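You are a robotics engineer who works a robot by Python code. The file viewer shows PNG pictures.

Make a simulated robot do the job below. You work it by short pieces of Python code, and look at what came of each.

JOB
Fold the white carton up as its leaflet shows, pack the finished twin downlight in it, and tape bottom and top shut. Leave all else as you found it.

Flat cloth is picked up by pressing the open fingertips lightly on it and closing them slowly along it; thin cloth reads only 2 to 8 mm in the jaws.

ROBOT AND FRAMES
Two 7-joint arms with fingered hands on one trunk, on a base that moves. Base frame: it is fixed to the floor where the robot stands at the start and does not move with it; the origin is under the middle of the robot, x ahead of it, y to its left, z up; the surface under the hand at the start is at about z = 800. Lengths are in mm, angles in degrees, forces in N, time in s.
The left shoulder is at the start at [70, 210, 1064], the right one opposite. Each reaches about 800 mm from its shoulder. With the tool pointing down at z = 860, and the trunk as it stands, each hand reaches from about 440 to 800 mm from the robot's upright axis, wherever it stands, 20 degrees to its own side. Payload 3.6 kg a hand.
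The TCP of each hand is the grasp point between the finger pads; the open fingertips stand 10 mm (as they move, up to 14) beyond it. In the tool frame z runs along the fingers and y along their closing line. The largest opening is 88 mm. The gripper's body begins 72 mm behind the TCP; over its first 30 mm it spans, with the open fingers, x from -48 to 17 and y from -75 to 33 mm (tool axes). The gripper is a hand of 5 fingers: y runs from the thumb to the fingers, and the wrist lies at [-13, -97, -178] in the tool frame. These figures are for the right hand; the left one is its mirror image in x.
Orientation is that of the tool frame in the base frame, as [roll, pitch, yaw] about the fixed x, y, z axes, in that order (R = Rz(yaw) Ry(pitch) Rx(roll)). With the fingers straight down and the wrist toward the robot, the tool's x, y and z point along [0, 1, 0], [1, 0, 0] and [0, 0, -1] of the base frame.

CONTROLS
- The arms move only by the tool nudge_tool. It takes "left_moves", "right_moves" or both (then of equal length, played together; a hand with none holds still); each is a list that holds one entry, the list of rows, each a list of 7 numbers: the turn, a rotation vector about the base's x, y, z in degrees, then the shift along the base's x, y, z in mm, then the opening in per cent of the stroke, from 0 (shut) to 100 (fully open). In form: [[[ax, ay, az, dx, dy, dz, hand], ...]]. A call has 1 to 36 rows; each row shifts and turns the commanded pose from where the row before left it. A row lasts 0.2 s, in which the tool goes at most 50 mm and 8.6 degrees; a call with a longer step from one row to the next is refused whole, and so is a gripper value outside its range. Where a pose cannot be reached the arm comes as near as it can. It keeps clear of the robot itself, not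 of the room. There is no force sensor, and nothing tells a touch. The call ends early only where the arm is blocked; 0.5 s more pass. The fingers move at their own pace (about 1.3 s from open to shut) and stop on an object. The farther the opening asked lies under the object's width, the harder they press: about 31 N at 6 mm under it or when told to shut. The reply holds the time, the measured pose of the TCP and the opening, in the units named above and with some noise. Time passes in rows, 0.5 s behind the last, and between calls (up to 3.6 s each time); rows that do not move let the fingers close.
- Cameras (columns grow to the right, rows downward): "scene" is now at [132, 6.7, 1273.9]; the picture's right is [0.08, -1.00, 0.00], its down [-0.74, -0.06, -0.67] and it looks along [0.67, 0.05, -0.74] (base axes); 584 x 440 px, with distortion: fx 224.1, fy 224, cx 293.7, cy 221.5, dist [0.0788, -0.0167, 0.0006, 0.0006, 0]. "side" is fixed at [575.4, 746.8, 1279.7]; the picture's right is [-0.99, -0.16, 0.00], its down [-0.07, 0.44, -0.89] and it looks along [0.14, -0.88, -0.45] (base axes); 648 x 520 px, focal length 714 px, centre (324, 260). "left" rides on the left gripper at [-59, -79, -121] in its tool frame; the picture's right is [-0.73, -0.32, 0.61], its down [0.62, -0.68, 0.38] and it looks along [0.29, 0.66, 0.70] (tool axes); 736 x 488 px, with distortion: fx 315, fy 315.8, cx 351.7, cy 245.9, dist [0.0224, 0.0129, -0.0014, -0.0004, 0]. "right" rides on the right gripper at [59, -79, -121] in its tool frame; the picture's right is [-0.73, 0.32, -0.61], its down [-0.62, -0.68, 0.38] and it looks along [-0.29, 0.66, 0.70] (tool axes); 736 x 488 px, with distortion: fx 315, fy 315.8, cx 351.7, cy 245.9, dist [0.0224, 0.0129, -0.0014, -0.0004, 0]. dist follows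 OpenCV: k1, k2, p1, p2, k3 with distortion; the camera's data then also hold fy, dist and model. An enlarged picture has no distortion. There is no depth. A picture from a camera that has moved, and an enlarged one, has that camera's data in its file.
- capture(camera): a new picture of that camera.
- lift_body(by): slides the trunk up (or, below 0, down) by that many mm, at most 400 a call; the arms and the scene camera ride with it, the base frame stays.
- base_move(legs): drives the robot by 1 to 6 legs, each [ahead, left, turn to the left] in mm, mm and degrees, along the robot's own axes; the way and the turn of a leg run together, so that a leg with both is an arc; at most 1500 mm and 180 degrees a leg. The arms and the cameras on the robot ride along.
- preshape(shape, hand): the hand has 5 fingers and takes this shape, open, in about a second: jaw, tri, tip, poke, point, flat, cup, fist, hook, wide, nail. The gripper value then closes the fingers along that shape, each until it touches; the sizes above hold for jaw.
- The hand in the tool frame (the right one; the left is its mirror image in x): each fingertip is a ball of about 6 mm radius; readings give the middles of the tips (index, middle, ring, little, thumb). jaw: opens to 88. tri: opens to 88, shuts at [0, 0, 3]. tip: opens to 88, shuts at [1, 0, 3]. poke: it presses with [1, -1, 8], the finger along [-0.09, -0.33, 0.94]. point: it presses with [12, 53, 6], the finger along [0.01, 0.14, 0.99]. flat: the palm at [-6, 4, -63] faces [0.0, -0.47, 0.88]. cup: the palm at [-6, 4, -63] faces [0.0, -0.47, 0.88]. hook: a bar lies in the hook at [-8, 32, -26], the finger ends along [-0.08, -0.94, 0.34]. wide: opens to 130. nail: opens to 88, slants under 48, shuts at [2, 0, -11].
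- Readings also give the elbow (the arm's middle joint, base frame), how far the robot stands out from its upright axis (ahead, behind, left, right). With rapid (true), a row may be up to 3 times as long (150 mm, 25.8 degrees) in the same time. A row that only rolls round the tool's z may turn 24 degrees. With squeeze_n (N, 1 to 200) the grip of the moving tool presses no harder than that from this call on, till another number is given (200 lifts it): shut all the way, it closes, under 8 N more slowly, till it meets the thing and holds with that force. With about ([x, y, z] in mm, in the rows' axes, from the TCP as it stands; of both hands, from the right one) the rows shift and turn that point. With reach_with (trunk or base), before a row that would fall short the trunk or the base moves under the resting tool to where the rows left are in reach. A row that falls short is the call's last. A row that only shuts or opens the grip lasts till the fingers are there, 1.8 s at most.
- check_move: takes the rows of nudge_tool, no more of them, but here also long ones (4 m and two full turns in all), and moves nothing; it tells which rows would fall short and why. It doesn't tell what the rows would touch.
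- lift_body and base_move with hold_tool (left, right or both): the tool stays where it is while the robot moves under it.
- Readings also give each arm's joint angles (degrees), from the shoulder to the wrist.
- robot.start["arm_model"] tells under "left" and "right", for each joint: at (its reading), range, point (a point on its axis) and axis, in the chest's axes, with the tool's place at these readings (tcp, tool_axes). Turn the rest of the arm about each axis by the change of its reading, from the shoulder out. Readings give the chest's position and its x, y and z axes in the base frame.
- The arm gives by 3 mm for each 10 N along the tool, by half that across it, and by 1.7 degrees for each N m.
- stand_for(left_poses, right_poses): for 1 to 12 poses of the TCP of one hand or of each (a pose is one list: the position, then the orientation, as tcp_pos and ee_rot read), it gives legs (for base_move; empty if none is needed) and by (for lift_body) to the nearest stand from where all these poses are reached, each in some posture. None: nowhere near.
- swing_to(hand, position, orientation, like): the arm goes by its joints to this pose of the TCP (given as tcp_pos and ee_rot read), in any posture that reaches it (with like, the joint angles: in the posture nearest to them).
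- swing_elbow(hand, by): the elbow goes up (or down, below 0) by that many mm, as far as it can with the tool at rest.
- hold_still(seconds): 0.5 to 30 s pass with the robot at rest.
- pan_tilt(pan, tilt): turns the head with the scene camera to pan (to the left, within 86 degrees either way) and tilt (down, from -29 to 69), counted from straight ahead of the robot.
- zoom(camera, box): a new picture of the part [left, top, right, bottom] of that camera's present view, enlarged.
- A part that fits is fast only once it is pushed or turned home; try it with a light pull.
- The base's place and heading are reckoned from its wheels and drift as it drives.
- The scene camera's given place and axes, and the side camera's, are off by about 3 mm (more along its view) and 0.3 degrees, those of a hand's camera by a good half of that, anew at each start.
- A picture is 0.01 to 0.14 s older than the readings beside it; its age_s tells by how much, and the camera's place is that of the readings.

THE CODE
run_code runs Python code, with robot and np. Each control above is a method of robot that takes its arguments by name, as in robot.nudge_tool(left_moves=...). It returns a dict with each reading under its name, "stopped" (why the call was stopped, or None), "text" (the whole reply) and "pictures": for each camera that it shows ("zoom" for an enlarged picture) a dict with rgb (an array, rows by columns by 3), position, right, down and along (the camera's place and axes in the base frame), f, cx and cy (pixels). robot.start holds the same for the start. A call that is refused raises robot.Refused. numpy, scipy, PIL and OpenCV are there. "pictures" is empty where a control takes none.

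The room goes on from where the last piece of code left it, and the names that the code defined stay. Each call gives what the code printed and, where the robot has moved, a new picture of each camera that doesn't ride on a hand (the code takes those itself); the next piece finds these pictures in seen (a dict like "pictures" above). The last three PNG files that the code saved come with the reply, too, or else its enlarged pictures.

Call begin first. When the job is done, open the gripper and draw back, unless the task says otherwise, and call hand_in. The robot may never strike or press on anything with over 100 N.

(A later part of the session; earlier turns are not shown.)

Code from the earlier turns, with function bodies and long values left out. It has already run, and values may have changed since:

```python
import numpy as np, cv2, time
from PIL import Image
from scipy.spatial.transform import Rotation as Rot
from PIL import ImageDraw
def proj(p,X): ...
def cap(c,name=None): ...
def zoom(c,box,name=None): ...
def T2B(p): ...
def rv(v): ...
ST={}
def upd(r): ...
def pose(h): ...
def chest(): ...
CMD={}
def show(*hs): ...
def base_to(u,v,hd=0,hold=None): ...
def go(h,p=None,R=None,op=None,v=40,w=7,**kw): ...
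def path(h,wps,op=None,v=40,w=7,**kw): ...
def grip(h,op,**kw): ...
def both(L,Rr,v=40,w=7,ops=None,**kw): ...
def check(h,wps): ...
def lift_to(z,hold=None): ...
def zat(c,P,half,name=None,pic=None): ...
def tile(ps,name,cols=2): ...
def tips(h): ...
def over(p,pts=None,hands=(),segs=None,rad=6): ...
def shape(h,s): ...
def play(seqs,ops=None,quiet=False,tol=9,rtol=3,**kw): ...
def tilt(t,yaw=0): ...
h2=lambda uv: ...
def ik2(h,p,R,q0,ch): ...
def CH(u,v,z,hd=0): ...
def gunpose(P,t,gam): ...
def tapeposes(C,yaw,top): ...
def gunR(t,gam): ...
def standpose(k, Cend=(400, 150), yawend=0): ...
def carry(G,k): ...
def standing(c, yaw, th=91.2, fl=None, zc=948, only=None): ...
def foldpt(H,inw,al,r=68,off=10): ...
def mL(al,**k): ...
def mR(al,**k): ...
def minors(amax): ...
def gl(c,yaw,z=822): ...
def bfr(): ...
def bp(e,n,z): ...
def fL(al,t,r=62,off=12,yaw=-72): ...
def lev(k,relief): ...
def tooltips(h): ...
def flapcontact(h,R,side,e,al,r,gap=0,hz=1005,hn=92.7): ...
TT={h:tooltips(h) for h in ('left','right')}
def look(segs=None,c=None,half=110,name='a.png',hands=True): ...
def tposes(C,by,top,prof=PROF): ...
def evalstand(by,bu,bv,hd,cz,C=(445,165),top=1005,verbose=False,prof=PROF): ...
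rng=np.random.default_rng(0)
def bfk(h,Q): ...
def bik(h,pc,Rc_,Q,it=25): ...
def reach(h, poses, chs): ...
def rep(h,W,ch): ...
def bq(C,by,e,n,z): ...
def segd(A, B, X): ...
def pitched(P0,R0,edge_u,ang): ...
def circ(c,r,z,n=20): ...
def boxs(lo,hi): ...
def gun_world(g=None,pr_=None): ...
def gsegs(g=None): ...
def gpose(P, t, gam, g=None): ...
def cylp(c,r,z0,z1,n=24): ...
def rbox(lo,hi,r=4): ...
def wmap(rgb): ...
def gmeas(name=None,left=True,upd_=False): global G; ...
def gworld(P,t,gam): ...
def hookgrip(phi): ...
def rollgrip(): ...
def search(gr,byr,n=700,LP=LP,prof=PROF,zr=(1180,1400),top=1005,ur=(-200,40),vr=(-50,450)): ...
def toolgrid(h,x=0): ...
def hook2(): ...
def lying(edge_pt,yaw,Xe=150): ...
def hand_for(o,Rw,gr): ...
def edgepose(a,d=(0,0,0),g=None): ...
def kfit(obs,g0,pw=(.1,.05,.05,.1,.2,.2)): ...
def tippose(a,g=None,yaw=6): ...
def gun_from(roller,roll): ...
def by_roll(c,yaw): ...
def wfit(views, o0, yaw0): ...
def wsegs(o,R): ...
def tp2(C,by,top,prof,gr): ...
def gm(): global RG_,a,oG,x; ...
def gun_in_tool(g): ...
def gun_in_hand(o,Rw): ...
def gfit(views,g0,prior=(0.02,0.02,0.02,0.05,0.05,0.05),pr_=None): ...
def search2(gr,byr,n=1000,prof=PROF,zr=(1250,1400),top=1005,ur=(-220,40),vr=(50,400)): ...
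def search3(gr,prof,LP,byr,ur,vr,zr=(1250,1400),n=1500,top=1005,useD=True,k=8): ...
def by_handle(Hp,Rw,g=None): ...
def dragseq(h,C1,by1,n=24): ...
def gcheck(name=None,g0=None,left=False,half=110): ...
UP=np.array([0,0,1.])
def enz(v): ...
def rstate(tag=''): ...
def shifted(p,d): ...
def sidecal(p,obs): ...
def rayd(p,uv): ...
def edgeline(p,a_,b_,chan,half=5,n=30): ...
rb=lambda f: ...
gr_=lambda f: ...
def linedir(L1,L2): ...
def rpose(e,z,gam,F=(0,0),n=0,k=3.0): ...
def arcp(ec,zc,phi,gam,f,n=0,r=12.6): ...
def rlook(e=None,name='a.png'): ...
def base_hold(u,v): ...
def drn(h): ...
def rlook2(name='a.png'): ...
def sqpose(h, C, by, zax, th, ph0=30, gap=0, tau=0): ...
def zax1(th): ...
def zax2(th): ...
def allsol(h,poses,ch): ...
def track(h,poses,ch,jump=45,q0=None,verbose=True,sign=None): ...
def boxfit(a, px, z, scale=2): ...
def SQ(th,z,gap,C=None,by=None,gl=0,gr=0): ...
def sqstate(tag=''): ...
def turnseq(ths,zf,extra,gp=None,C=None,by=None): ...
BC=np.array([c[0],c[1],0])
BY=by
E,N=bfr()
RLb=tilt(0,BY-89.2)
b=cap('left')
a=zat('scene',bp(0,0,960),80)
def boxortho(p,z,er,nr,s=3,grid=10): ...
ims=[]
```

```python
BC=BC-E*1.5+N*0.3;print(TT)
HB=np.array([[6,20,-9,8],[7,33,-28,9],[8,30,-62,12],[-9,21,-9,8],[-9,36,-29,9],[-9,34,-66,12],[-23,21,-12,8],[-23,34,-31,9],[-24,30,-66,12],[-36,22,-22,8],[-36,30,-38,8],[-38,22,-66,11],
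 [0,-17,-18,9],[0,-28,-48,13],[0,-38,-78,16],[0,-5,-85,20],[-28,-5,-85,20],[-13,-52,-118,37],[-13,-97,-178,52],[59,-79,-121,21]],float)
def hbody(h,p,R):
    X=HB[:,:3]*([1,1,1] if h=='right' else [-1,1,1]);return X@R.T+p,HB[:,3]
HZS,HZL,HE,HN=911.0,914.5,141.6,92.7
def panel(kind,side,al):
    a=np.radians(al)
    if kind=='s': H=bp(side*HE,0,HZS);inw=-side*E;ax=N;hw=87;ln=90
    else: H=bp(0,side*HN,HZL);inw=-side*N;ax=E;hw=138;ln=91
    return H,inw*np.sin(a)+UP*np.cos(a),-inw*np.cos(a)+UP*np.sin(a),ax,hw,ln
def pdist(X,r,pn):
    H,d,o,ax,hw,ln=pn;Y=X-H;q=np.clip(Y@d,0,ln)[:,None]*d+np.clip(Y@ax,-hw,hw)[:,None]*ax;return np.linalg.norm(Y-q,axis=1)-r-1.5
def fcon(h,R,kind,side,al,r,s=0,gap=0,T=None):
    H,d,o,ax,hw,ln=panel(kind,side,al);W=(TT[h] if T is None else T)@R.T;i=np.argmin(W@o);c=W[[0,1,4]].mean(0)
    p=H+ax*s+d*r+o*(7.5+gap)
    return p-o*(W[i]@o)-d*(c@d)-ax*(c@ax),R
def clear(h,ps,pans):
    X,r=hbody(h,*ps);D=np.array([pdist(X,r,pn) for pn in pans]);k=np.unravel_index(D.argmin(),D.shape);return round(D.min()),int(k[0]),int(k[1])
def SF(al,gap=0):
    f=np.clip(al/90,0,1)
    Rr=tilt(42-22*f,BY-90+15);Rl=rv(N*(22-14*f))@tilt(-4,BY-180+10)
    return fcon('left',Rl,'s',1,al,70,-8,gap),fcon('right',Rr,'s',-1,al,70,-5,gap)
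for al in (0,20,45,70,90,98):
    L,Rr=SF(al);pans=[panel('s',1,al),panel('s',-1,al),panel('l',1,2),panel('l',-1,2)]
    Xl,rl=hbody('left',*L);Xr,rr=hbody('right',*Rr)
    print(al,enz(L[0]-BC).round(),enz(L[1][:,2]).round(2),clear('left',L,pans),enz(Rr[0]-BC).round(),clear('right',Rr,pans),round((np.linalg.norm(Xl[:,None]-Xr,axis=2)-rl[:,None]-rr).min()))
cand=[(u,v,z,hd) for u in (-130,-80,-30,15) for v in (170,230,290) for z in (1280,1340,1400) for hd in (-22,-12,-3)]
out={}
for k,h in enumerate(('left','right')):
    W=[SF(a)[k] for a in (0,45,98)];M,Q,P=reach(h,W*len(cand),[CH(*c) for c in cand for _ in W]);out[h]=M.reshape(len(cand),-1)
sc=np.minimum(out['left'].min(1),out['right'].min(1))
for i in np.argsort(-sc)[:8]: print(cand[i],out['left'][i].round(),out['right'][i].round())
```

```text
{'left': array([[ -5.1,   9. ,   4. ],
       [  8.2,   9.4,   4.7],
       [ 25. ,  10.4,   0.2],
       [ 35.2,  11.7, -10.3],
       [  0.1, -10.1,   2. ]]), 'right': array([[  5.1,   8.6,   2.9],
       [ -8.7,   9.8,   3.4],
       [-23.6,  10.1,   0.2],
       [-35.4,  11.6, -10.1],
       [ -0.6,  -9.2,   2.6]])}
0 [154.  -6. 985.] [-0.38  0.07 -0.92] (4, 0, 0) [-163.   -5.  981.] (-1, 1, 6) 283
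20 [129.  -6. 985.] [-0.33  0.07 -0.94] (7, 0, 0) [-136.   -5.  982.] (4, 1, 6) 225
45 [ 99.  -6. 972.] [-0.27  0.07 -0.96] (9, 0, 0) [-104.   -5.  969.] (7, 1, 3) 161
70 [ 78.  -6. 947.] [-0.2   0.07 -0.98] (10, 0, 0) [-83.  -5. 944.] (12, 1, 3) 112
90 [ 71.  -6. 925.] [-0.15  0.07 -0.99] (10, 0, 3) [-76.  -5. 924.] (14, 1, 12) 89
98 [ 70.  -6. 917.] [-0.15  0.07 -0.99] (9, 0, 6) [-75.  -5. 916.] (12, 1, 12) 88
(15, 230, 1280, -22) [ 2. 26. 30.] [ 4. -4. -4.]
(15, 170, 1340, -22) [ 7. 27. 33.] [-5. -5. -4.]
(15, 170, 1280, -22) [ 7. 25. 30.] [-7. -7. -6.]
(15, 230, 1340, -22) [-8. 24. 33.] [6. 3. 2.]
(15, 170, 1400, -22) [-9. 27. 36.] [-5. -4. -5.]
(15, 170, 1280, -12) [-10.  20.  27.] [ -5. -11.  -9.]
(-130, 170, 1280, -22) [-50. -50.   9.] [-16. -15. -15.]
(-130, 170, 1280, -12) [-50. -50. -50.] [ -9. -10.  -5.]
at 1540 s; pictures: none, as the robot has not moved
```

```python
stands=[(15,230,1300,-22),(15,230,1360,-10),(-30,200,1330,-10),(-30,130,1330,0),(15,130,1360,0),(-60,230,1300,-15),(15,170,1330,-22)]
def ori(h,x,f):
    if h=='right': return rv(-N*(x[0]*(1-f)+x[1]*f))@tilt(x[2],BY-90+x[3])
    return rv(N*(x[0]*(1-f)+x[1]*f))@tilt(x[2],BY-180+x[3])
best={}
for h,side in (('left',1),('right',-1)):
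    n=400
    X=np.c_[rng.uniform(0,45,n),rng.uniform(-10,25,n),rng.uniform(-15,25,n),rng.uniform(-20,60,n) if h=='left' else rng.uniform(0,100,n)]
    keep=[];Ws=[]
    for x in X:
        W=[fcon(h,ori(h,x,min(a/90,1)),'s',side,a,72) for a in (0,30,98)]
        c=min(clear(h,w,[panel('s',side,a),panel('l',1,2),panel('l',-1,2)])[0] for w,a in zip(W,(0,30,98)))
        if c>=-1: keep.append(np.r_[x,c]);Ws+=W
    keep=np.array(keep);print(h,len(keep))
    for st in stands:
        M,Q,P=reach(h,Ws,[CH(*st)]*len(Ws));M=M.reshape(-1,3);i=M.min(1).argmax();print(' ',st,keep[i].round(),M[i].round());best[h,st]=keep[i]
```

```text
left 146
  (15, 230, 1300, -22) [ 3.  9. -8. 33. -1.] [31. 31. 34.]
  (15, 230, 1360, -10) [ 5.  4. -8. 55. -1.] [ 8. 16. 21.]
  (-30, 200, 1330, -10) [ 5.  4. -8. 55. -1.] [ 8. 18. 24.]
  (-30, 130, 1330, 0) [ 5.  4. -8. 55. -1.] [ 1. 13. 19.]
  (15, 130, 1360, 0) [ 5.  4. -8. 55. -1.] [ 9. 18. 23.]
  (-60, 230, 1300, -15) [ 5.  4. -8. 55. -1.] [ 7. 19. 25.]
  (15, 170, 1330, -22) [ 5.  4. -8. 55. -1.] [34. 34. 40.]
right 177
  (15, 230, 1300, -22) [25. 23. 23. 31.  3.] [10. 11. 12.]
  (15, 230, 1360, -10) [ 8.  7. -1. 98.  1.] [15. 21. 27.]
  (-30, 200, 1330, -10) [ 8.  7. -1. 98.  1.] [15. 19. 20.]
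  (-30, 130, 1330, 0) [ 8.  7. -1. 98.  1.] [10. 16. 19.]
  (15, 130, 1360, 0) [ 8.  7. -1. 98.  1.] [ 9. 16. 20.]
  (-60, 230, 1300, -15) [ 8.  7. -1. 98.  1.] [15. 17. 17.]
  (15, 170, 1330, -22) [25. 23. 23. 31.  3.] [0. 1. 2.]
at 1540 s; pictures: none, as the robot has not moved
```

```python
XL=np.array([8,8,-8,36.]);XR=[np.array(x,float) for x in ([25,23,23,31],[25,15,20,55],[20,10,15,75],[10,7,5,95])]
def SFh(h,x,al,gap=0,s=0): return fcon(h,ori(h,x,min(al/90,1)),'s',1 if h=='left' else -1,al,72,s,gap)
for x in XR: print(x,[clear('right',SFh('right',x,a),[panel('s',-1,a),panel('l',1,2),panel('l',-1,2)]) for a in (0,20,45,70,98)])
print([clear('left',SFh('left',XL,a),[panel('s',1,a),panel('l',1,2),panel('l',-1,2)]) for a in (0,20,45,70,98)])
def LF(h,al,gap=0,s=0,dy=0):
    f=np.clip(al/90,0,1);side=1 if h=='left' else -1
    return fcon(h,tilt(40-12*f,BY-90-side*(90-dy)),'l',side,al,66,s,gap)
cand=[(u,v,z,hd) for u in (-40,-10,20) for v in (200,240,280) for z in (1300,1350,1400) for hd in (-25,-18)]
def mm(h,W):
    M,Q,P=reach(h,W*len(cand),[CH(*c) for c in cand for _ in W]);return M.reshape(len(cand),-1).min(1)
ml=mm('left',[SFh('left',XL,a) for a in (0,98)]);mr=np.stack([mm('right',[SFh('right',x,a) for a in (0,98)]) for x in XR],1)
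ll=mm('left',[LF('left',a,dy=15) for a in (0,90)]);lr=mm('right',[LF('right',a,dy=15) for a in (0,90)]);lw=mm('left',[(bp(0,35,z),tilt(0,BY-90)) for z in (905,1030)])
sc=np.minimum.reduce([ml,mr.max(1),ll,lr,lw+8])
for i in np.argsort(-sc)[:8]: print(cand[i],ml[i].round(),mr[i].round(),ll[i].round(),lr[i].round(),lw[i].round())
```

```text
[25. 23. 23. 31.] [(4, 0, 6), (9, 0, 3), (11, 0, 3), (12, 0, 12), (4, 0, 12)]
[25. 15. 20. 55.] [(9, 0, 6), (11, 0, 6), (13, 0, 3), (-17, 2, 17), (-32, 2, 17)]
[20. 10. 15. 75.] [(10, 0, 6), (12, 0, 6), (14, 0, 6), (-1, 2, 17), (-31, 2, 17)]
[10.  7.  5. 95.] [(8, 0, 9), (12, 0, 6), (11, 0, 6), (11, 0, 3), (-7, 2, 19)]
[(0, 0, 12), (7, 0, 12), (11, 0, 0), (10, 0, 0), (7, 0, 6)]
(20, 240, 1400, -25) 27.0 [ 8. 18. 19. 14.] 23.0 23.0 13.0
(20, 280, 1400, -25) 19.0 [14. 23. 23. 20.] 28.0 28.0 12.0
(-10, 280, 1350, -25) 19.0 [15. 23. 18. 19.] 28.0 28.0 15.0
(-10, 240, 1350, -25) 27.0 [ 9. 17. 18. 13.] 23.0 23.0 15.0
(20, 240, 1350, -18) 18.0 [14. 22. 15. 16.] 26.0 35.0 14.0
(20, 240, 1350, -25) 30.0 [11. 20. 17. 16.] 27.0 27.0 10.0
(20, 280, 1350, -25) 23.0 [18. 20. 14. 17.] 32.0 32.0 10.0
(20, 200, 1350, -18) 26.0 [ 7. 15. 17. 13.] 21.0 30.0 11.0
at 1540 s; pictures: none, as the robot has not moved
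```

```python
XRr=np.array([25,20,22,38.])
print([clear('right',SFh('right',XRr,a,s=10),[panel('s',-1,a),panel('l',1,2),panel('l',-1,2)]) for a in (0,20,45,70,90,98)])
shape('left','jaw')
play({'left':[CMD['left']],'right':[CMD['right']]},{'left':8,'right':8},quiet=True)
go('left',CMD['left'][0]+[-60,0,40],v=25,quiet=True)
base_to(18,268,-23);lift_to(1352);robot.pan_tilt(pan=5,tilt=52)
def SF(al,gap=0): return SFh('left',XL,al,gap,0),SFh('right',XRr,al,gap,10)
L,Rr=SF(0,25)
for h,w in (('left',L),('right',Rr)):
    track(h,[(w[0]+[0,0,90],w[1])]+[SF(a)[h=='right'] for a in (0,45,98)],chest(),sign=1 if h=='left' else -1)
    check(h,[(w[0]+[0,0,90],w[1]),w]+[SF(a)[h=='right'] for a in (0,45,98)])
show('left','right')
```

```text
[(5, 0, 6), (10, 0, 6), (11, 0, 3), (10, 2, 17), (3, 2, 17), (3, 2, 17)]
base [ 22.49 273.67   0.  ] -22.900000000000002 None
left margin 20
   [ 602.   95. 1077.] 20 [  88.   20. -105.   61.  112.  -55.  -23.] wr [ 627.  155. 1269.] el [ 473.  394. 1338.]
   [579. 107. 987.] 20 [  78.   20. -105.   62.  106.  -47.  -23.] wr [ 605.  167. 1179.] el [ 467.  401. 1288.]
   [527. 134. 973.] 29 [  77.   29. -105.   81.   92.  -44.   -8.] wr [ 552.  194. 1165.] el [ 468.  448. 1282.]
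   [501. 147. 917.] 30 [  69.   30. -105.   81.   84.  -39.   -5.] wr [ 526.  207. 1109.] el [ 457.  455. 1248.]
left every row is in reach
left fingertips at the last pose, as now bent (base frame): [[510.0, -78.0, 914.0], [523.0, -81.0, 911.0], [536.0, -87.0, 913.0], [549.0, -94.0, 921.0], [520.0, -61.0, 917.0]]
right margin 13
   [ 273.  273. 1073.] 13 [-21.  15. -75. 131. -74. -50.  38.] wr [  83.  251. 1140.] el [-107.   41. 1068.]
   [296. 261. 983.] 19 [-12.  19. -75. 115. -79. -49.  60.] wr [ 106.  240. 1050.] el [ -70.    6. 1059.]
   [355. 231. 969.] 19 [  1.  19. -75. 112. -64. -50.  61.] wr [ 167.  208. 1043.] el [ -10.  -25. 1056.]
   [381. 218. 917.] 18 [  6.  18. -75. 100. -65. -46.  71.] wr [196. 193. 998.] el [  14.  -28. 1057.]
right right hand would fall short: row 1, 2, 3, 4, 5 (row 1: joint 4 at its end (1 is at the shoulder); short by 215.0 mm and 102.0 degrees; another posture of the arm reaches the last pose; with reach_with the robot looks for a place from which the rows are in reach)
right fingertips at the last pose, as now bent (base frame): [[448.0, 44.0, 919.0], [444.0, 31.0, 922.0], [439.0, 19.0, 928.0], [431.0, 11.0, 938.0], [431.0, 41.0, 908.0]]
left: p=[ 592.12  353.27 1070.1 ] z=[  -0.    0. -100.] y=[ 88. -47.  -0.] op=6.5 elb=[ 369.  664. 1291.] q=[ 52.  73. -66. 118.  47. -56.  48.] dp=[0. 0. 0.] dr=[0. 0. 0.]
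right: p=[ 362.27  -46.92 1119.5 ] z=[47. 88.  0.] y=[ 22. -12. -97.] op=6.0 elb=[ -43. -189. 1168.] q=[  5.  53. -11. 116. -86.  64. -69.] dp=[0. 0. 0.] dr=[0. 0. 0.]
  chest [  24.99  271.28 1354.2 ] t 1548.2
at 1549 s; pictures: scene, side
```

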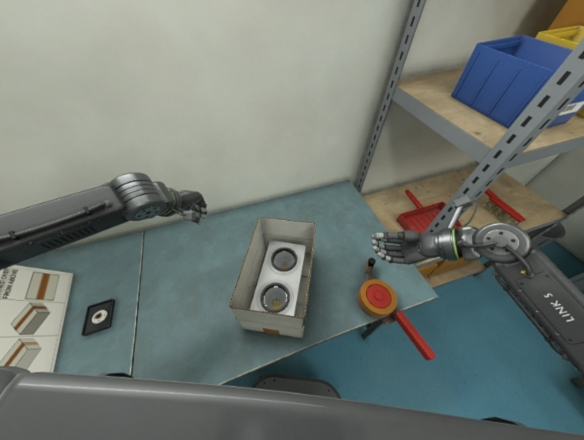

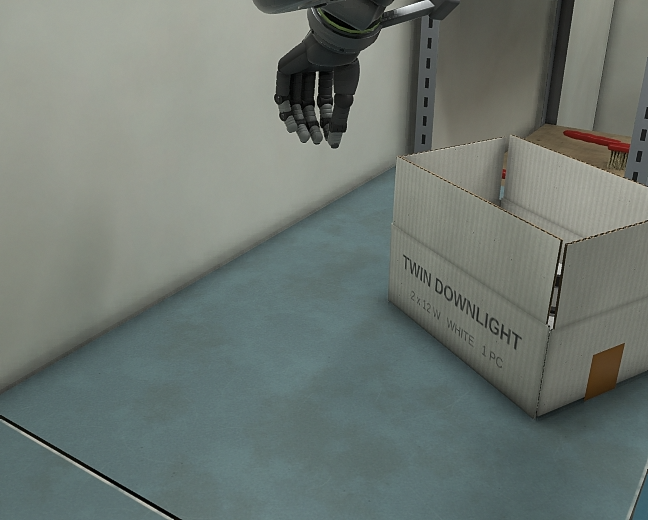

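```python
XRr=np.array([10,3,0,92.])
def SF(al,gap=0):
    f=min(al/90,1)
    return fcon('left',ori('left',XL,f),'s',1,al,72,0,gap),fcon('right',ori('right',XRr,f),'s',-1,al,58,20,gap)
print([clear('right',SF(a)[1],[panel('s',-1,a),panel('l',1,2),panel('l',-1,2)]) for a in (0,20,45,70,90,98)])
for a in (0,45,98):
    L,Rr=SF(a);Xl,rl=hbody('left',*L);Xr,rr=hbody('right',*Rr);print(round((np.linalg.norm(Xl[:,None]-Xr,axis=2)-rl[:,None]-rr).min()))
L,Rr=SF(0,22)
track('right',[(Rr[0]+[0,0,70],Rr[1])]+[SF(a)[1] for a in (0,45,98)],chest(),sign=-1)
track('right',[(Rr[0]+[0,0,70],Rr[1])]+[SF(a)[1] for a in (0,45,98)],chest(),sign=1)
r=check('right',[(bp(-120,-120,1070),Rr[1]),(Rr[0]+[0,0,60],Rr[1]),Rr]+[SF(a)[1] for a in (0,45,98)])
```

```text
[(0, 0, 9), (5, 0, 9), (8, 0, 6), (10, 0, 6), (10, 0, 0), (9, 0, 0)]
227
98
38
right margin 6
   [ 268.  285. 1042.] 11 [  65.   11. -105.  133. -151.   70. -142.] wr [ 210.  206. 1220.] el [ 246.  -84. 1217.]
   [287. 275. 972.] 6 [  53.   16. -105.  123. -158.   61. -153.] wr [ 230.  196. 1150.] el [ 203.  -95. 1168.]
   [346. 245. 968.] 13 [  62.   18. -105.  114. -143.   47. -159.] wr [ 298.  161. 1147.] el [ 221. -115. 1209.]
   [374. 230. 914.] 12 [  71.   12. -120.  100. -138.   27. -154.] wr [ 335.  142. 1093.] el [ 252.  -96. 1242.]
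right margin 10
   [ 268.  285. 1042.] 11 [  65.   11. -105.  133.   29.  -70.   38.] wr [ 210.  206. 1220.] el [ 246.  -84. 1217.]
   [287. 275. 972.] 16 [  53.   16. -105.  123.   22.  -61.   27.] wr [ 230.  196. 1150.] el [ 203.  -95. 1168.]
   [346. 245. 968.] 18 [  62.   18. -105.  114.   37.  -47.   21.] wr [ 298.  161. 1147.] el [ 221. -115. 1209.]
   [374. 230. 914.] 17 [  59.   17. -105.  100.   47.  -37.    8.] wr [ 335.  142. 1093.] el [ 214. -106. 1191.]
right every row is in reach
right fingertips at the last pose, as now bent (base frame): [[440.0, 66.0, 911.0], [449.0, 55.0, 912.0], [458.0, 45.0, 915.0], [467.0, 37.0, 926.0], [428.0, 50.0, 911.0]]
at 1549 s; pictures: scene, side
```

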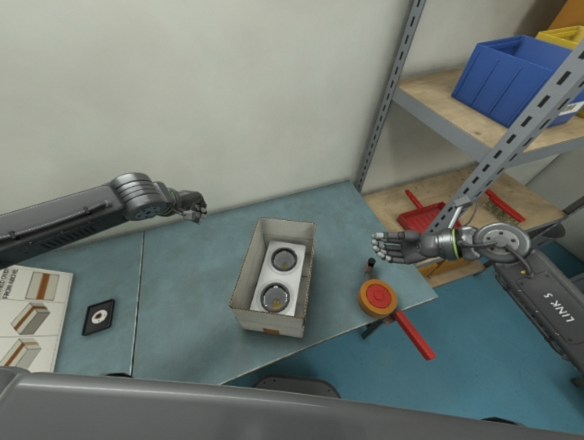

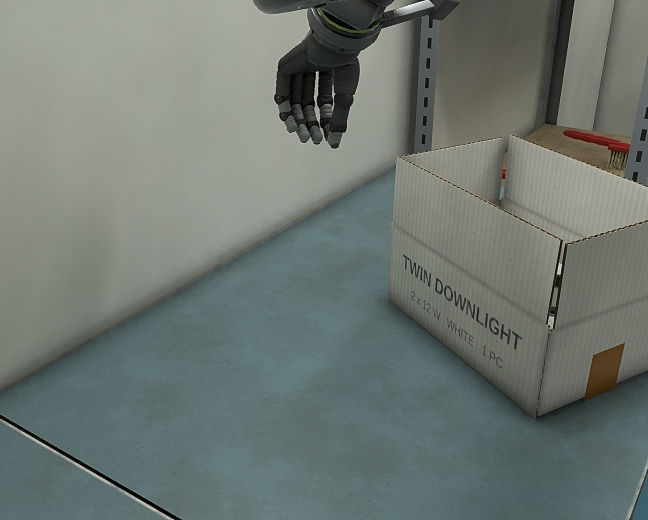

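```python
a=zat('scene',bp(0,0,1000),85);Image.fromarray(boxortho(a,1001,(-170,170),(-120,120),3.5,20)).save('a.png')
```

```text
at 1549 s; pictures: a.png
```

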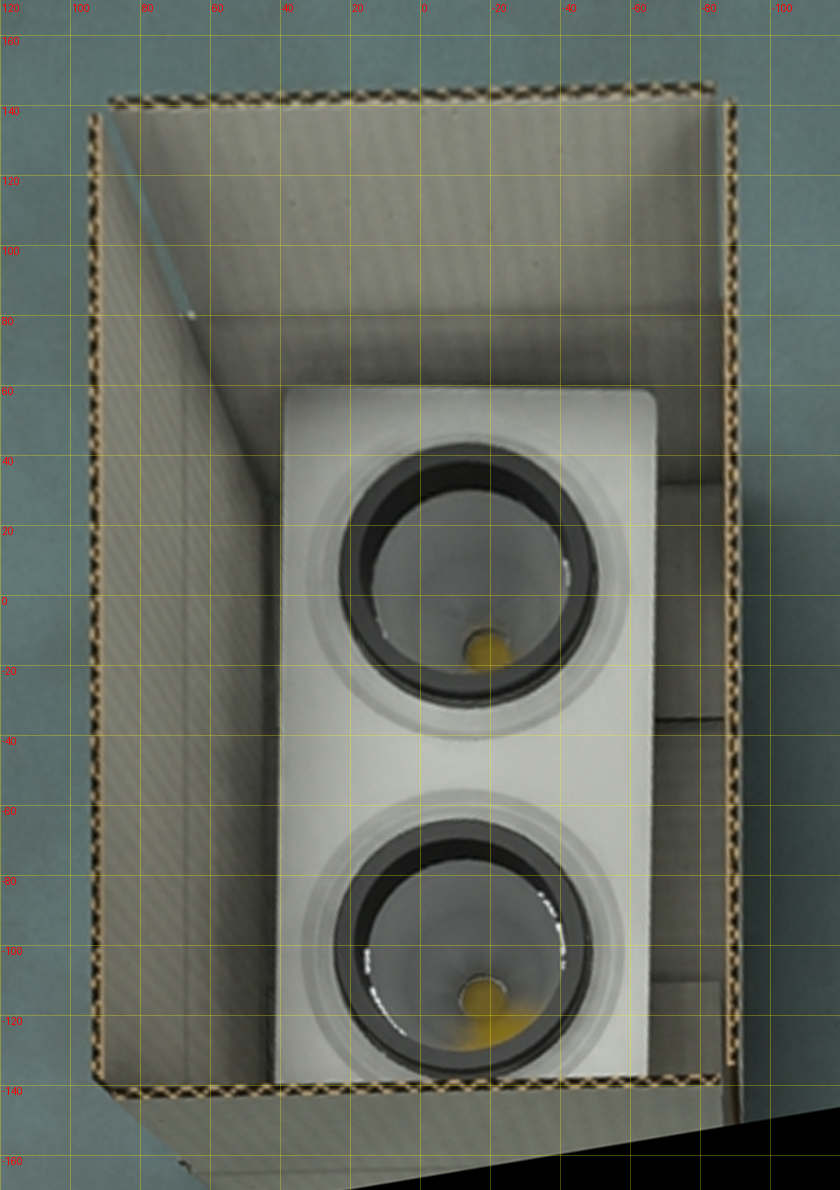

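```python
BC=BC+E*1.2+N*2
L,Rr=SF(0,22)
path('right',[(bp(-120,-120,1070),Rr[1]),(Rr[0]+[0,0,70],Rr[1])],v=25,w=6)
path('left',[(bp(130,90,1075),L[1]),(L[0]+[0,0,70],L[1])],v=25,w=6)
both(*SF(0,22),v=12,quiet=True);both(*SF(0,5),v=6)
P=[zat('scene',bp(0,0,1000),130),cap('side'),cap('left'),cap('right')];tile(P,'a.png',2)
```

```text
right: p=[ 269.16  286.62 1040.8 ] z=[ 15.  -8. -99.] y=[43. 90. -1.] op=6.0 elb=[ 253.  -84. 1225.] q=[  67.   10. -106.  133. -151.   69. -139.] dp=[-0.42  0.3  -0.9 ] dr=[-0.01  0.33  0.04]
  chest [  26.78  272.42 1354.2 ] t 1558.7
left: p=[ 600.67   96.4  1058.6 ] z=[-15.  20. -97.] y=[ 13. -97. -22.] op=6.5 elb=[ 461.  401. 1266.] q=[ 71.  20. -74.  62.  84. -69. -20.] dp=[-0.16 -1.29  1.42] dr=[0.04 0.24 0.22]
  chest [  27.32  269.26 1355.3 ] t 1562.2
left: p=[586.78 104.63 987.9 ] z=[-14.  20. -97.] y=[ 13. -97. -22.] op=6.5 elb=[ 451.  406. 1234.] q=[ 65.  20. -77.  61.  83. -61. -22.] dp=[ 1.05 -0.86  0.72] dr=[-0.03  0.03  0.04]
right: p=[285.41 279.01 969.  ] z=[ 15.  -8. -99.] y=[43. 90. -1.] op=6.0 elb=[ 235.  -85. 1200.] q=[  62.   12. -113.  123. -159.   59. -141.] dp=[ 0.72  0.49 -2.7 ] dr=[0.13 0.38 0.06]
  chest [  26.63  269.83 1352.5 ] t 1565.1
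at 1565 s; pictures: scene, side, a.png
```

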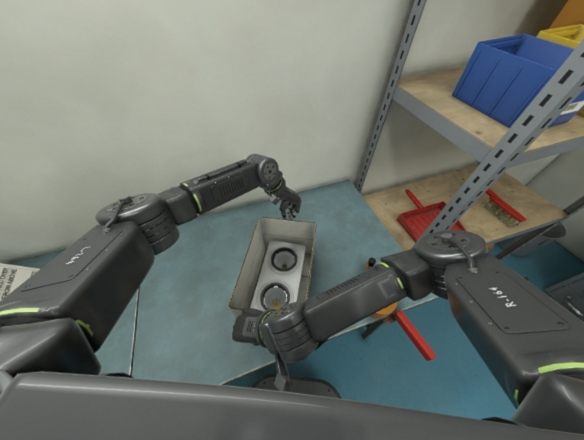

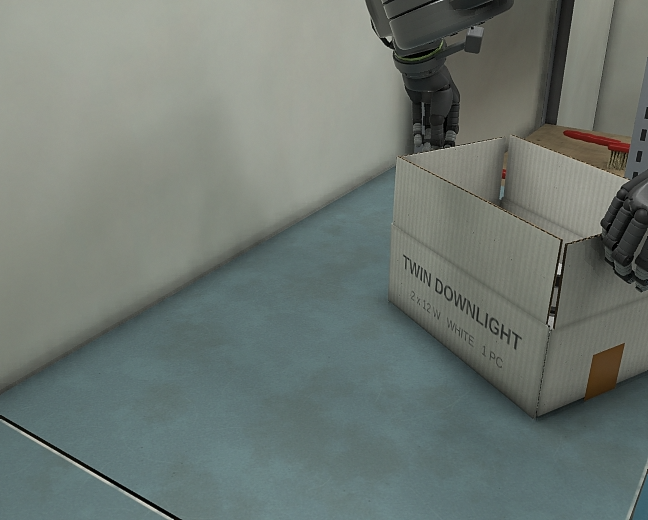

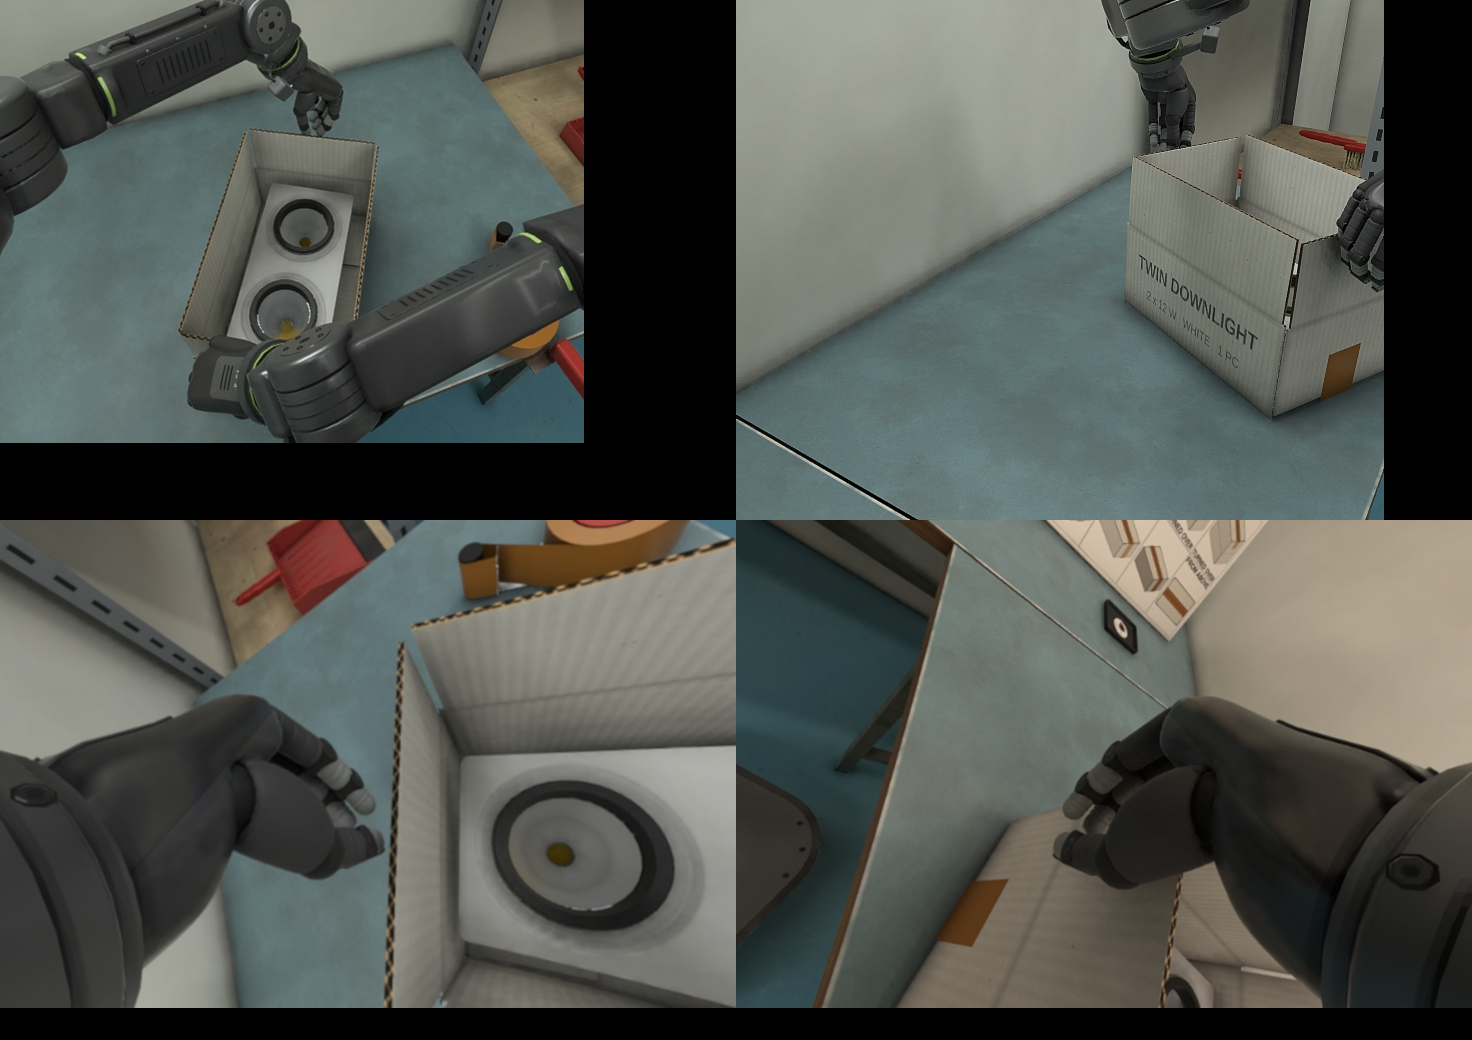

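```python
def fstate(tag=''):
    print(tag,*[(h[0],enz(pose(h)[0]-CMD[h][0]).round(1).tolist(),enz(Rot.from_matrix(pose(h)[1]@CMD[h][1].T).as_rotvec(degrees=True)).round(1).tolist(),np.round(ST[h+'_joint angles']).astype(int).tolist()) for h in ('left','right')])
def sfplay(als,F=None):
    S=[(F or SF)(a) for a in als];play({'left':[s[0] for s in S],'right':[s[1] for s in S]},quiet=True);fstate(als[-1])
sfplay([0,3,6,9,12]);sfplay(list(range(15,37,3)))
P=[zat('scene',bp(0,0,1000),130),cap('side'),cap('left'),cap('right')];tile(P,'a.png',2)
```

```text
12 ('l', [0.9, 0.8, 0.2], [-0.0, 0.0, 0.0], [64, 24, -78, 70, 81, -61, -17]) ('r', [-0.4, 0.3, -0.6], [-0.2, -0.0, 0.1], [65, 14, -112, 122, -154, 55, -144])
36 ('l', [2.1, 0.9, -0.4], [-0.0, 0.0, 0.0], [62, 29, -79, 80, 77, -59, -11]) ('r', [0.2, 1.0, 0.4], [0.1, 0.3, 0.4], [69, 15, -112, 117, -146, 46, -148])
at 1569 s; pictures: scene, side, a.png
```

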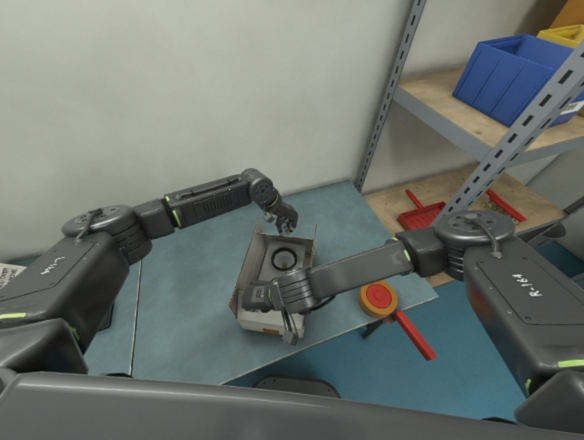

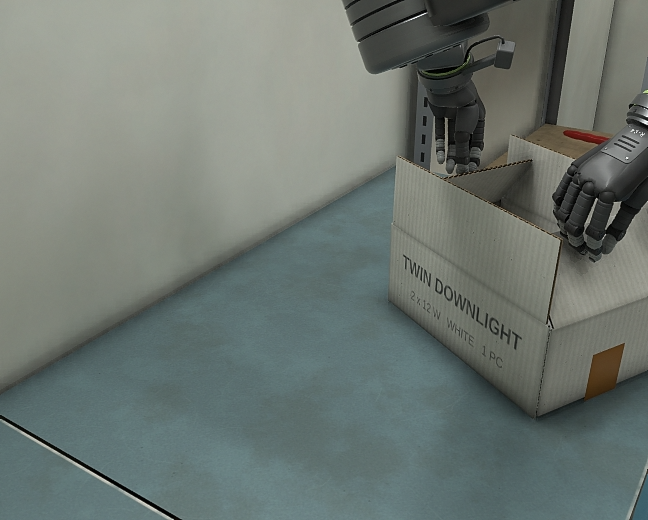

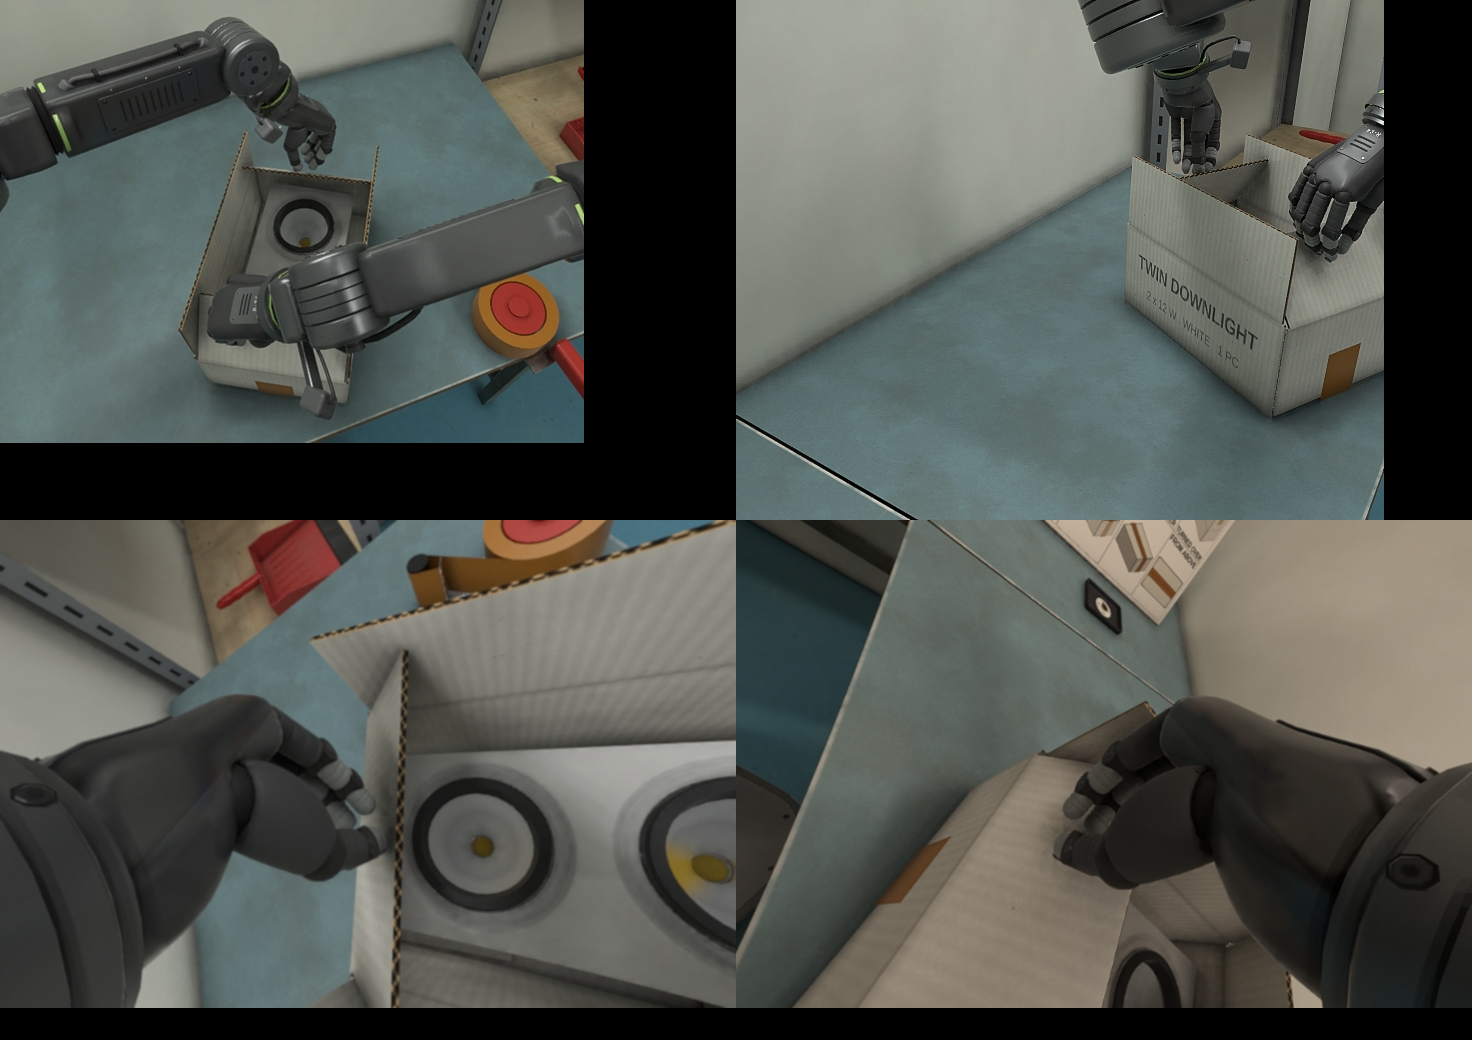

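```python
sfplay(list(range(39,70,3)));sfplay(list(range(72,91,3)))
P=[zat('scene',bp(0,0,960),130),cap('side'),cap('left'),cap('right')];tile(P,'a.png',2)
```

```text
69 ('l', [0.2, -1.9, 1.1], [-0.0, 0.0, 0.1], [59, 32, -82, 85, 74, -55, -7]) ('r', [1.5, 1.0, 0.6], [-0.0, 0.1, 0.4], [71, 15, -114, 107, -138, 36, -155])
90 ('l', [-0.3, -0.6, 2.1], [-0.1, -0.0, 0.0], [56, 32, -82, 84, 72, -53, -7]) ('r', [1.2, 0.8, 0.5], [-0.2, -0.0, -0.1], [70, 14, -116, 101, -136, 31, -158])
at 1574 s; pictures: scene, side, a.png
```

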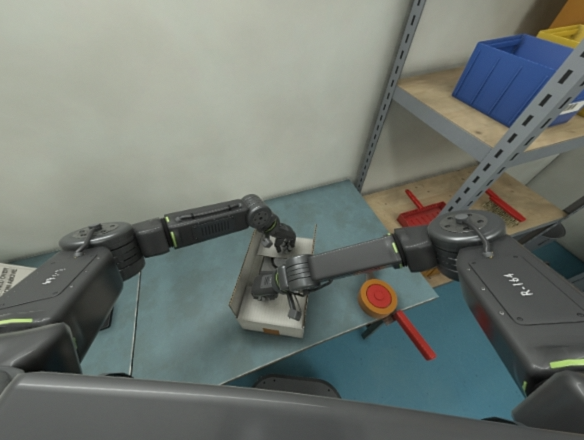

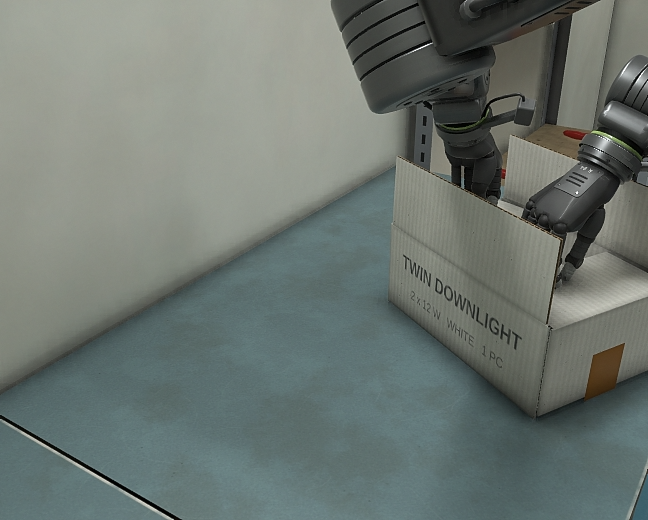

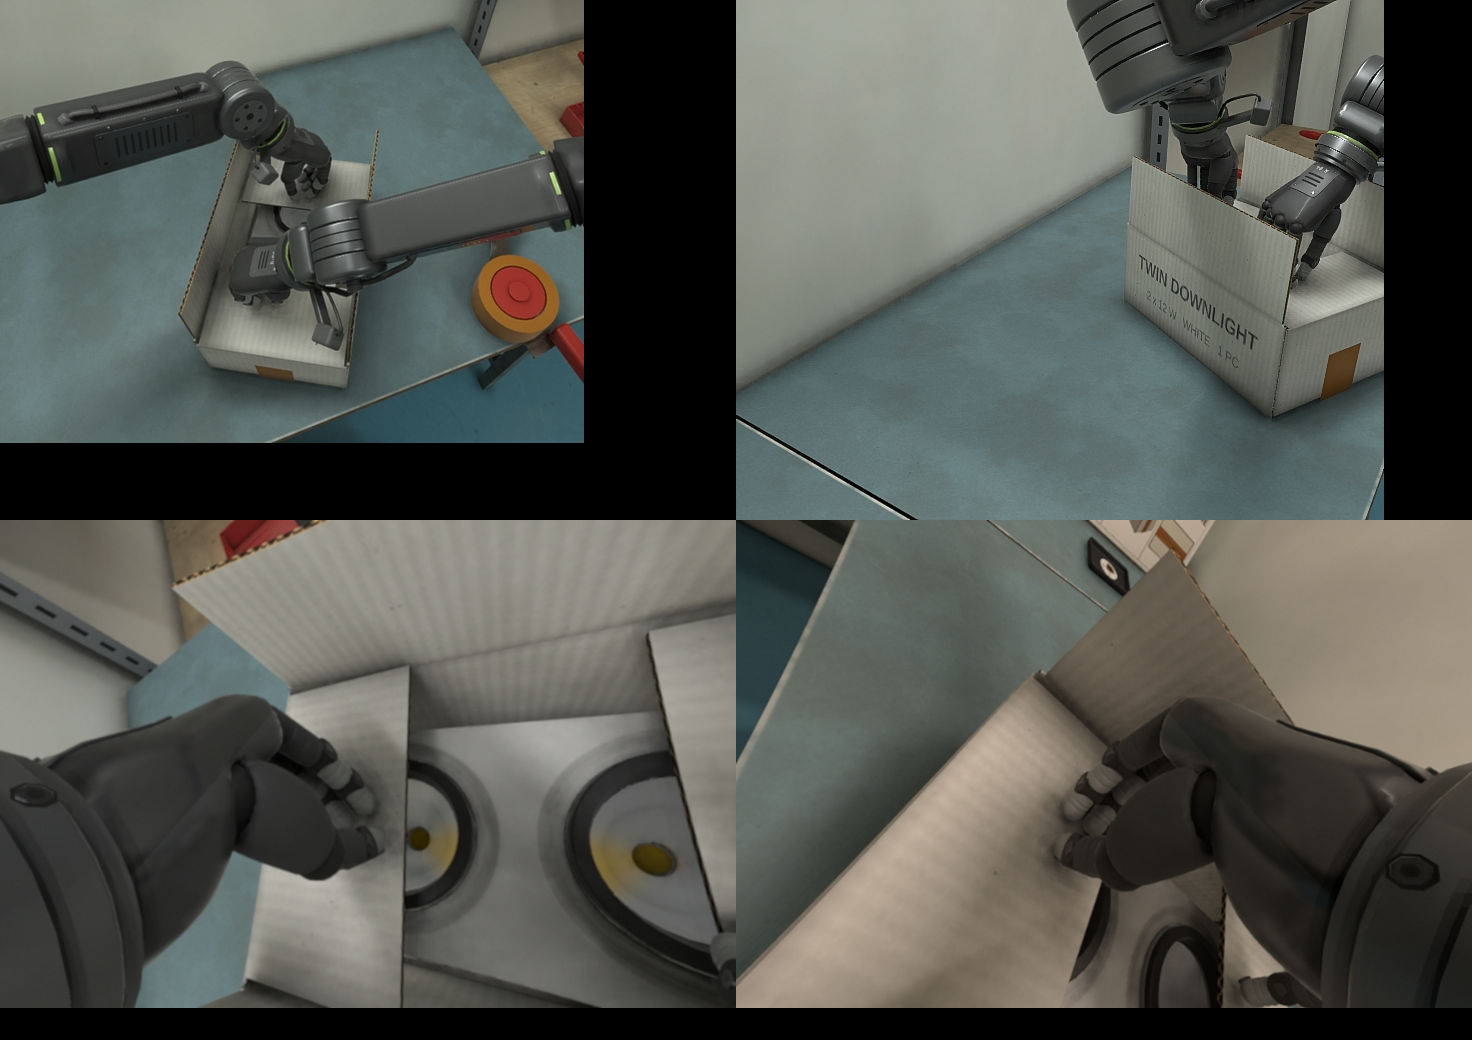

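```python
for a_ in (93,96,98,100):
    sfplay([a_])
    if max((pose(h)[0]-CMD[h][0])[2] for h in ('left','right'))>3.2: break
print(tips('left')[:,2].round(),tips('right')[:,2].round())
upd(robot.hold_still(seconds=30));upd(robot.hold_still(seconds=30));fstate()
P=[zat('scene',bp(0,0,960),130),zoom('side',[380,120,648,335]),cap('left'),cap('right')];tile(P,'a.png',2)
```

```text
93 ('l', [-0.3, -0.8, 1.6], [-0.1, -0.0, 0.0], [56, 32, -82, 84, 72, -53, -8]) ('r', [0.9, 0.2, 0.6], [-0.2, -0.0, -0.1], [69, 14, -116, 101, -136, 31, -158])
96 ('l', [-2.1, -0.4, 1.8], [-0.0, 0.0, 0.0], [56, 31, -83, 83, 72, -52, -8]) ('r', [1.5, 1.6, 1.0], [-0.0, 0.3, -0.0], [69, 13, -116, 100, -136, 30, -158])
98 ('l', [-0.5, -1.1, 1.1], [-0.0, 0.0, 0.0], [55, 31, -83, 83, 71, -52, -8]) ('r', [1.3, 0.8, 0.8], [-0.0, 0.3, -0.0], [69, 13, -116, 100, -136, 30, -158])
100 ('l', [-0.1, -0.2, 1.1], [-0.0, 0.0, 0.0], [55, 31, -83, 83, 71, -52, -8]) ('r', [1.9, 0.6, 0.8], [-0.0, 0.3, -0.0], [68, 14, -116, 100, -136, 30, -158])
[912. 910. 912. 919. 916.] [911. 910. 914. 925. 912.]
 ('l', [-0.9, -0.6, 1.6], [-0.1, -0.1, 0.0], [55, 31, -83, 83, 71, -52, -8]) ('r', [0.9, -0.3, 0.3], [-0.1, 0.3, -0.0], [68, 14, -116, 100, -136, 30, -158])
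at 1637 s; pictures: scene, side, a.png
```

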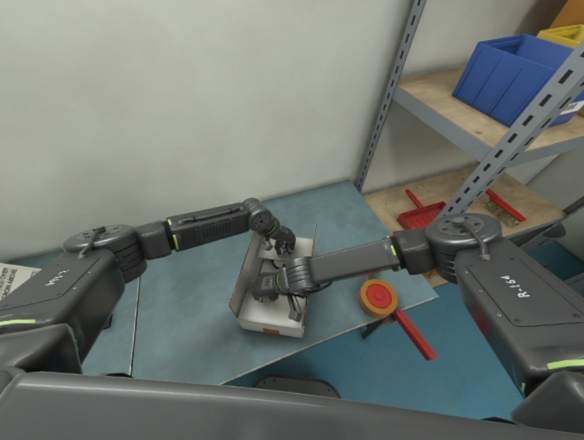

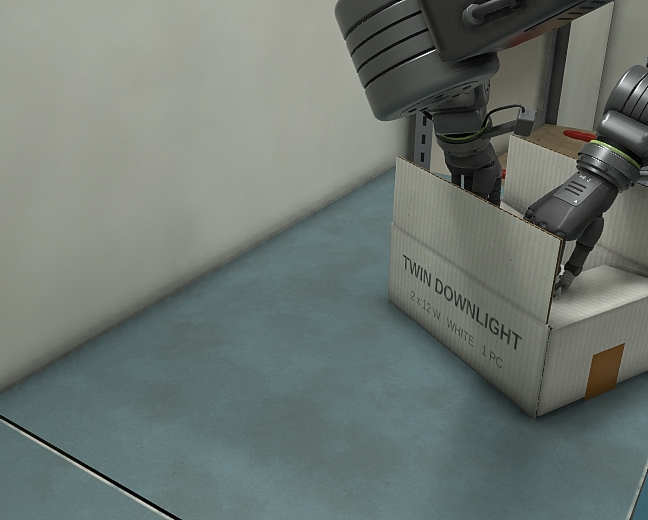

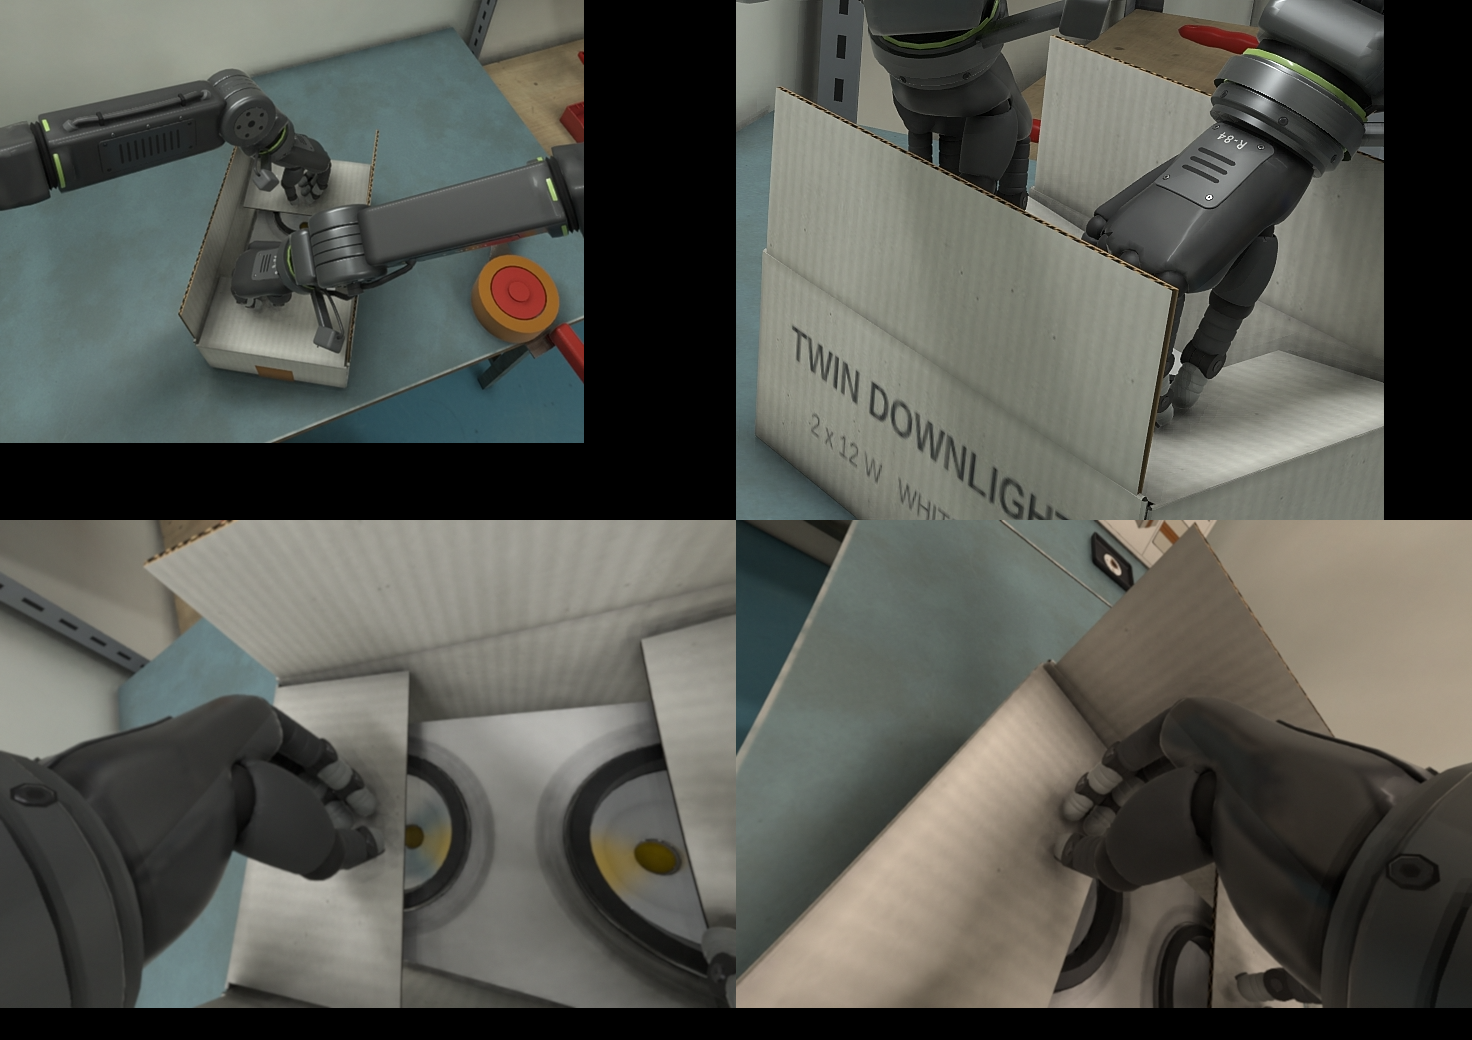

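```python
for a_ in (102,103.5):
    sfplay([a_])
    if max((pose(h)[0]-CMD[h][0])[2] for h in ('left','right'))>2.6: break
upd(robot.hold_still(seconds=30));upd(robot.hold_still(seconds=30))
sfplay([100,96,92,88,84,80,76,72])
L,Rr=SF(72);both((L[0]+[0,0,45],L[1]),(Rr[0]+[0,0,45],Rr[1]),v=10,quiet=True)
upd(robot.hold_still(seconds=4))
P=[zat('scene',bp(0,0,960),130),zoom('side',[380,120,648,335]),cap('left'),cap('right')]
sg=[]
for side in (1,-1):
    for al in (80,90):
        H,d,o,ax,hw,ln=panel('s',side,al);sg+=[(H+d*ln-ax*hw,H+d*ln+ax*hw),(H-ax*hw,H+d*ln-ax*hw),(H+ax*hw,H+d*ln+ax*hw)]
tile([over(p,segs=sg) for p in P],'a.png',2)
```

```text
102 ('l', [0.3, -1.1, 0.9], [-0.1, -0.2, 0.2], [55, 31, -83, 82, 71, -52, -8]) ('r', [1.3, -0.9, 0.1], [-0.1, 0.3, -0.0], [68, 13, -117, 99, -136, 30, -158])
103.5 ('l', [1.3, -0.6, 1.8], [-0.1, -0.2, 0.2], [55, 31, -83, 82, 71, -52, -8]) ('r', [1.2, -0.7, 1.2], [-0.0, 0.3, -0.0], [68, 13, -117, 99, -136, 30, -158])
72 ('l', [-1.3, -0.7, -0.1], [-0.1, 0.1, 0.1], [58, 32, -81, 85, 73, -55, -7]) ('r', [0.6, 0.6, -0.5], [-0.2, 0.4, -0.0], [70, 15, -114, 106, -138, 35, -155])
at 1706 s; pictures: scene, side, a.png
```

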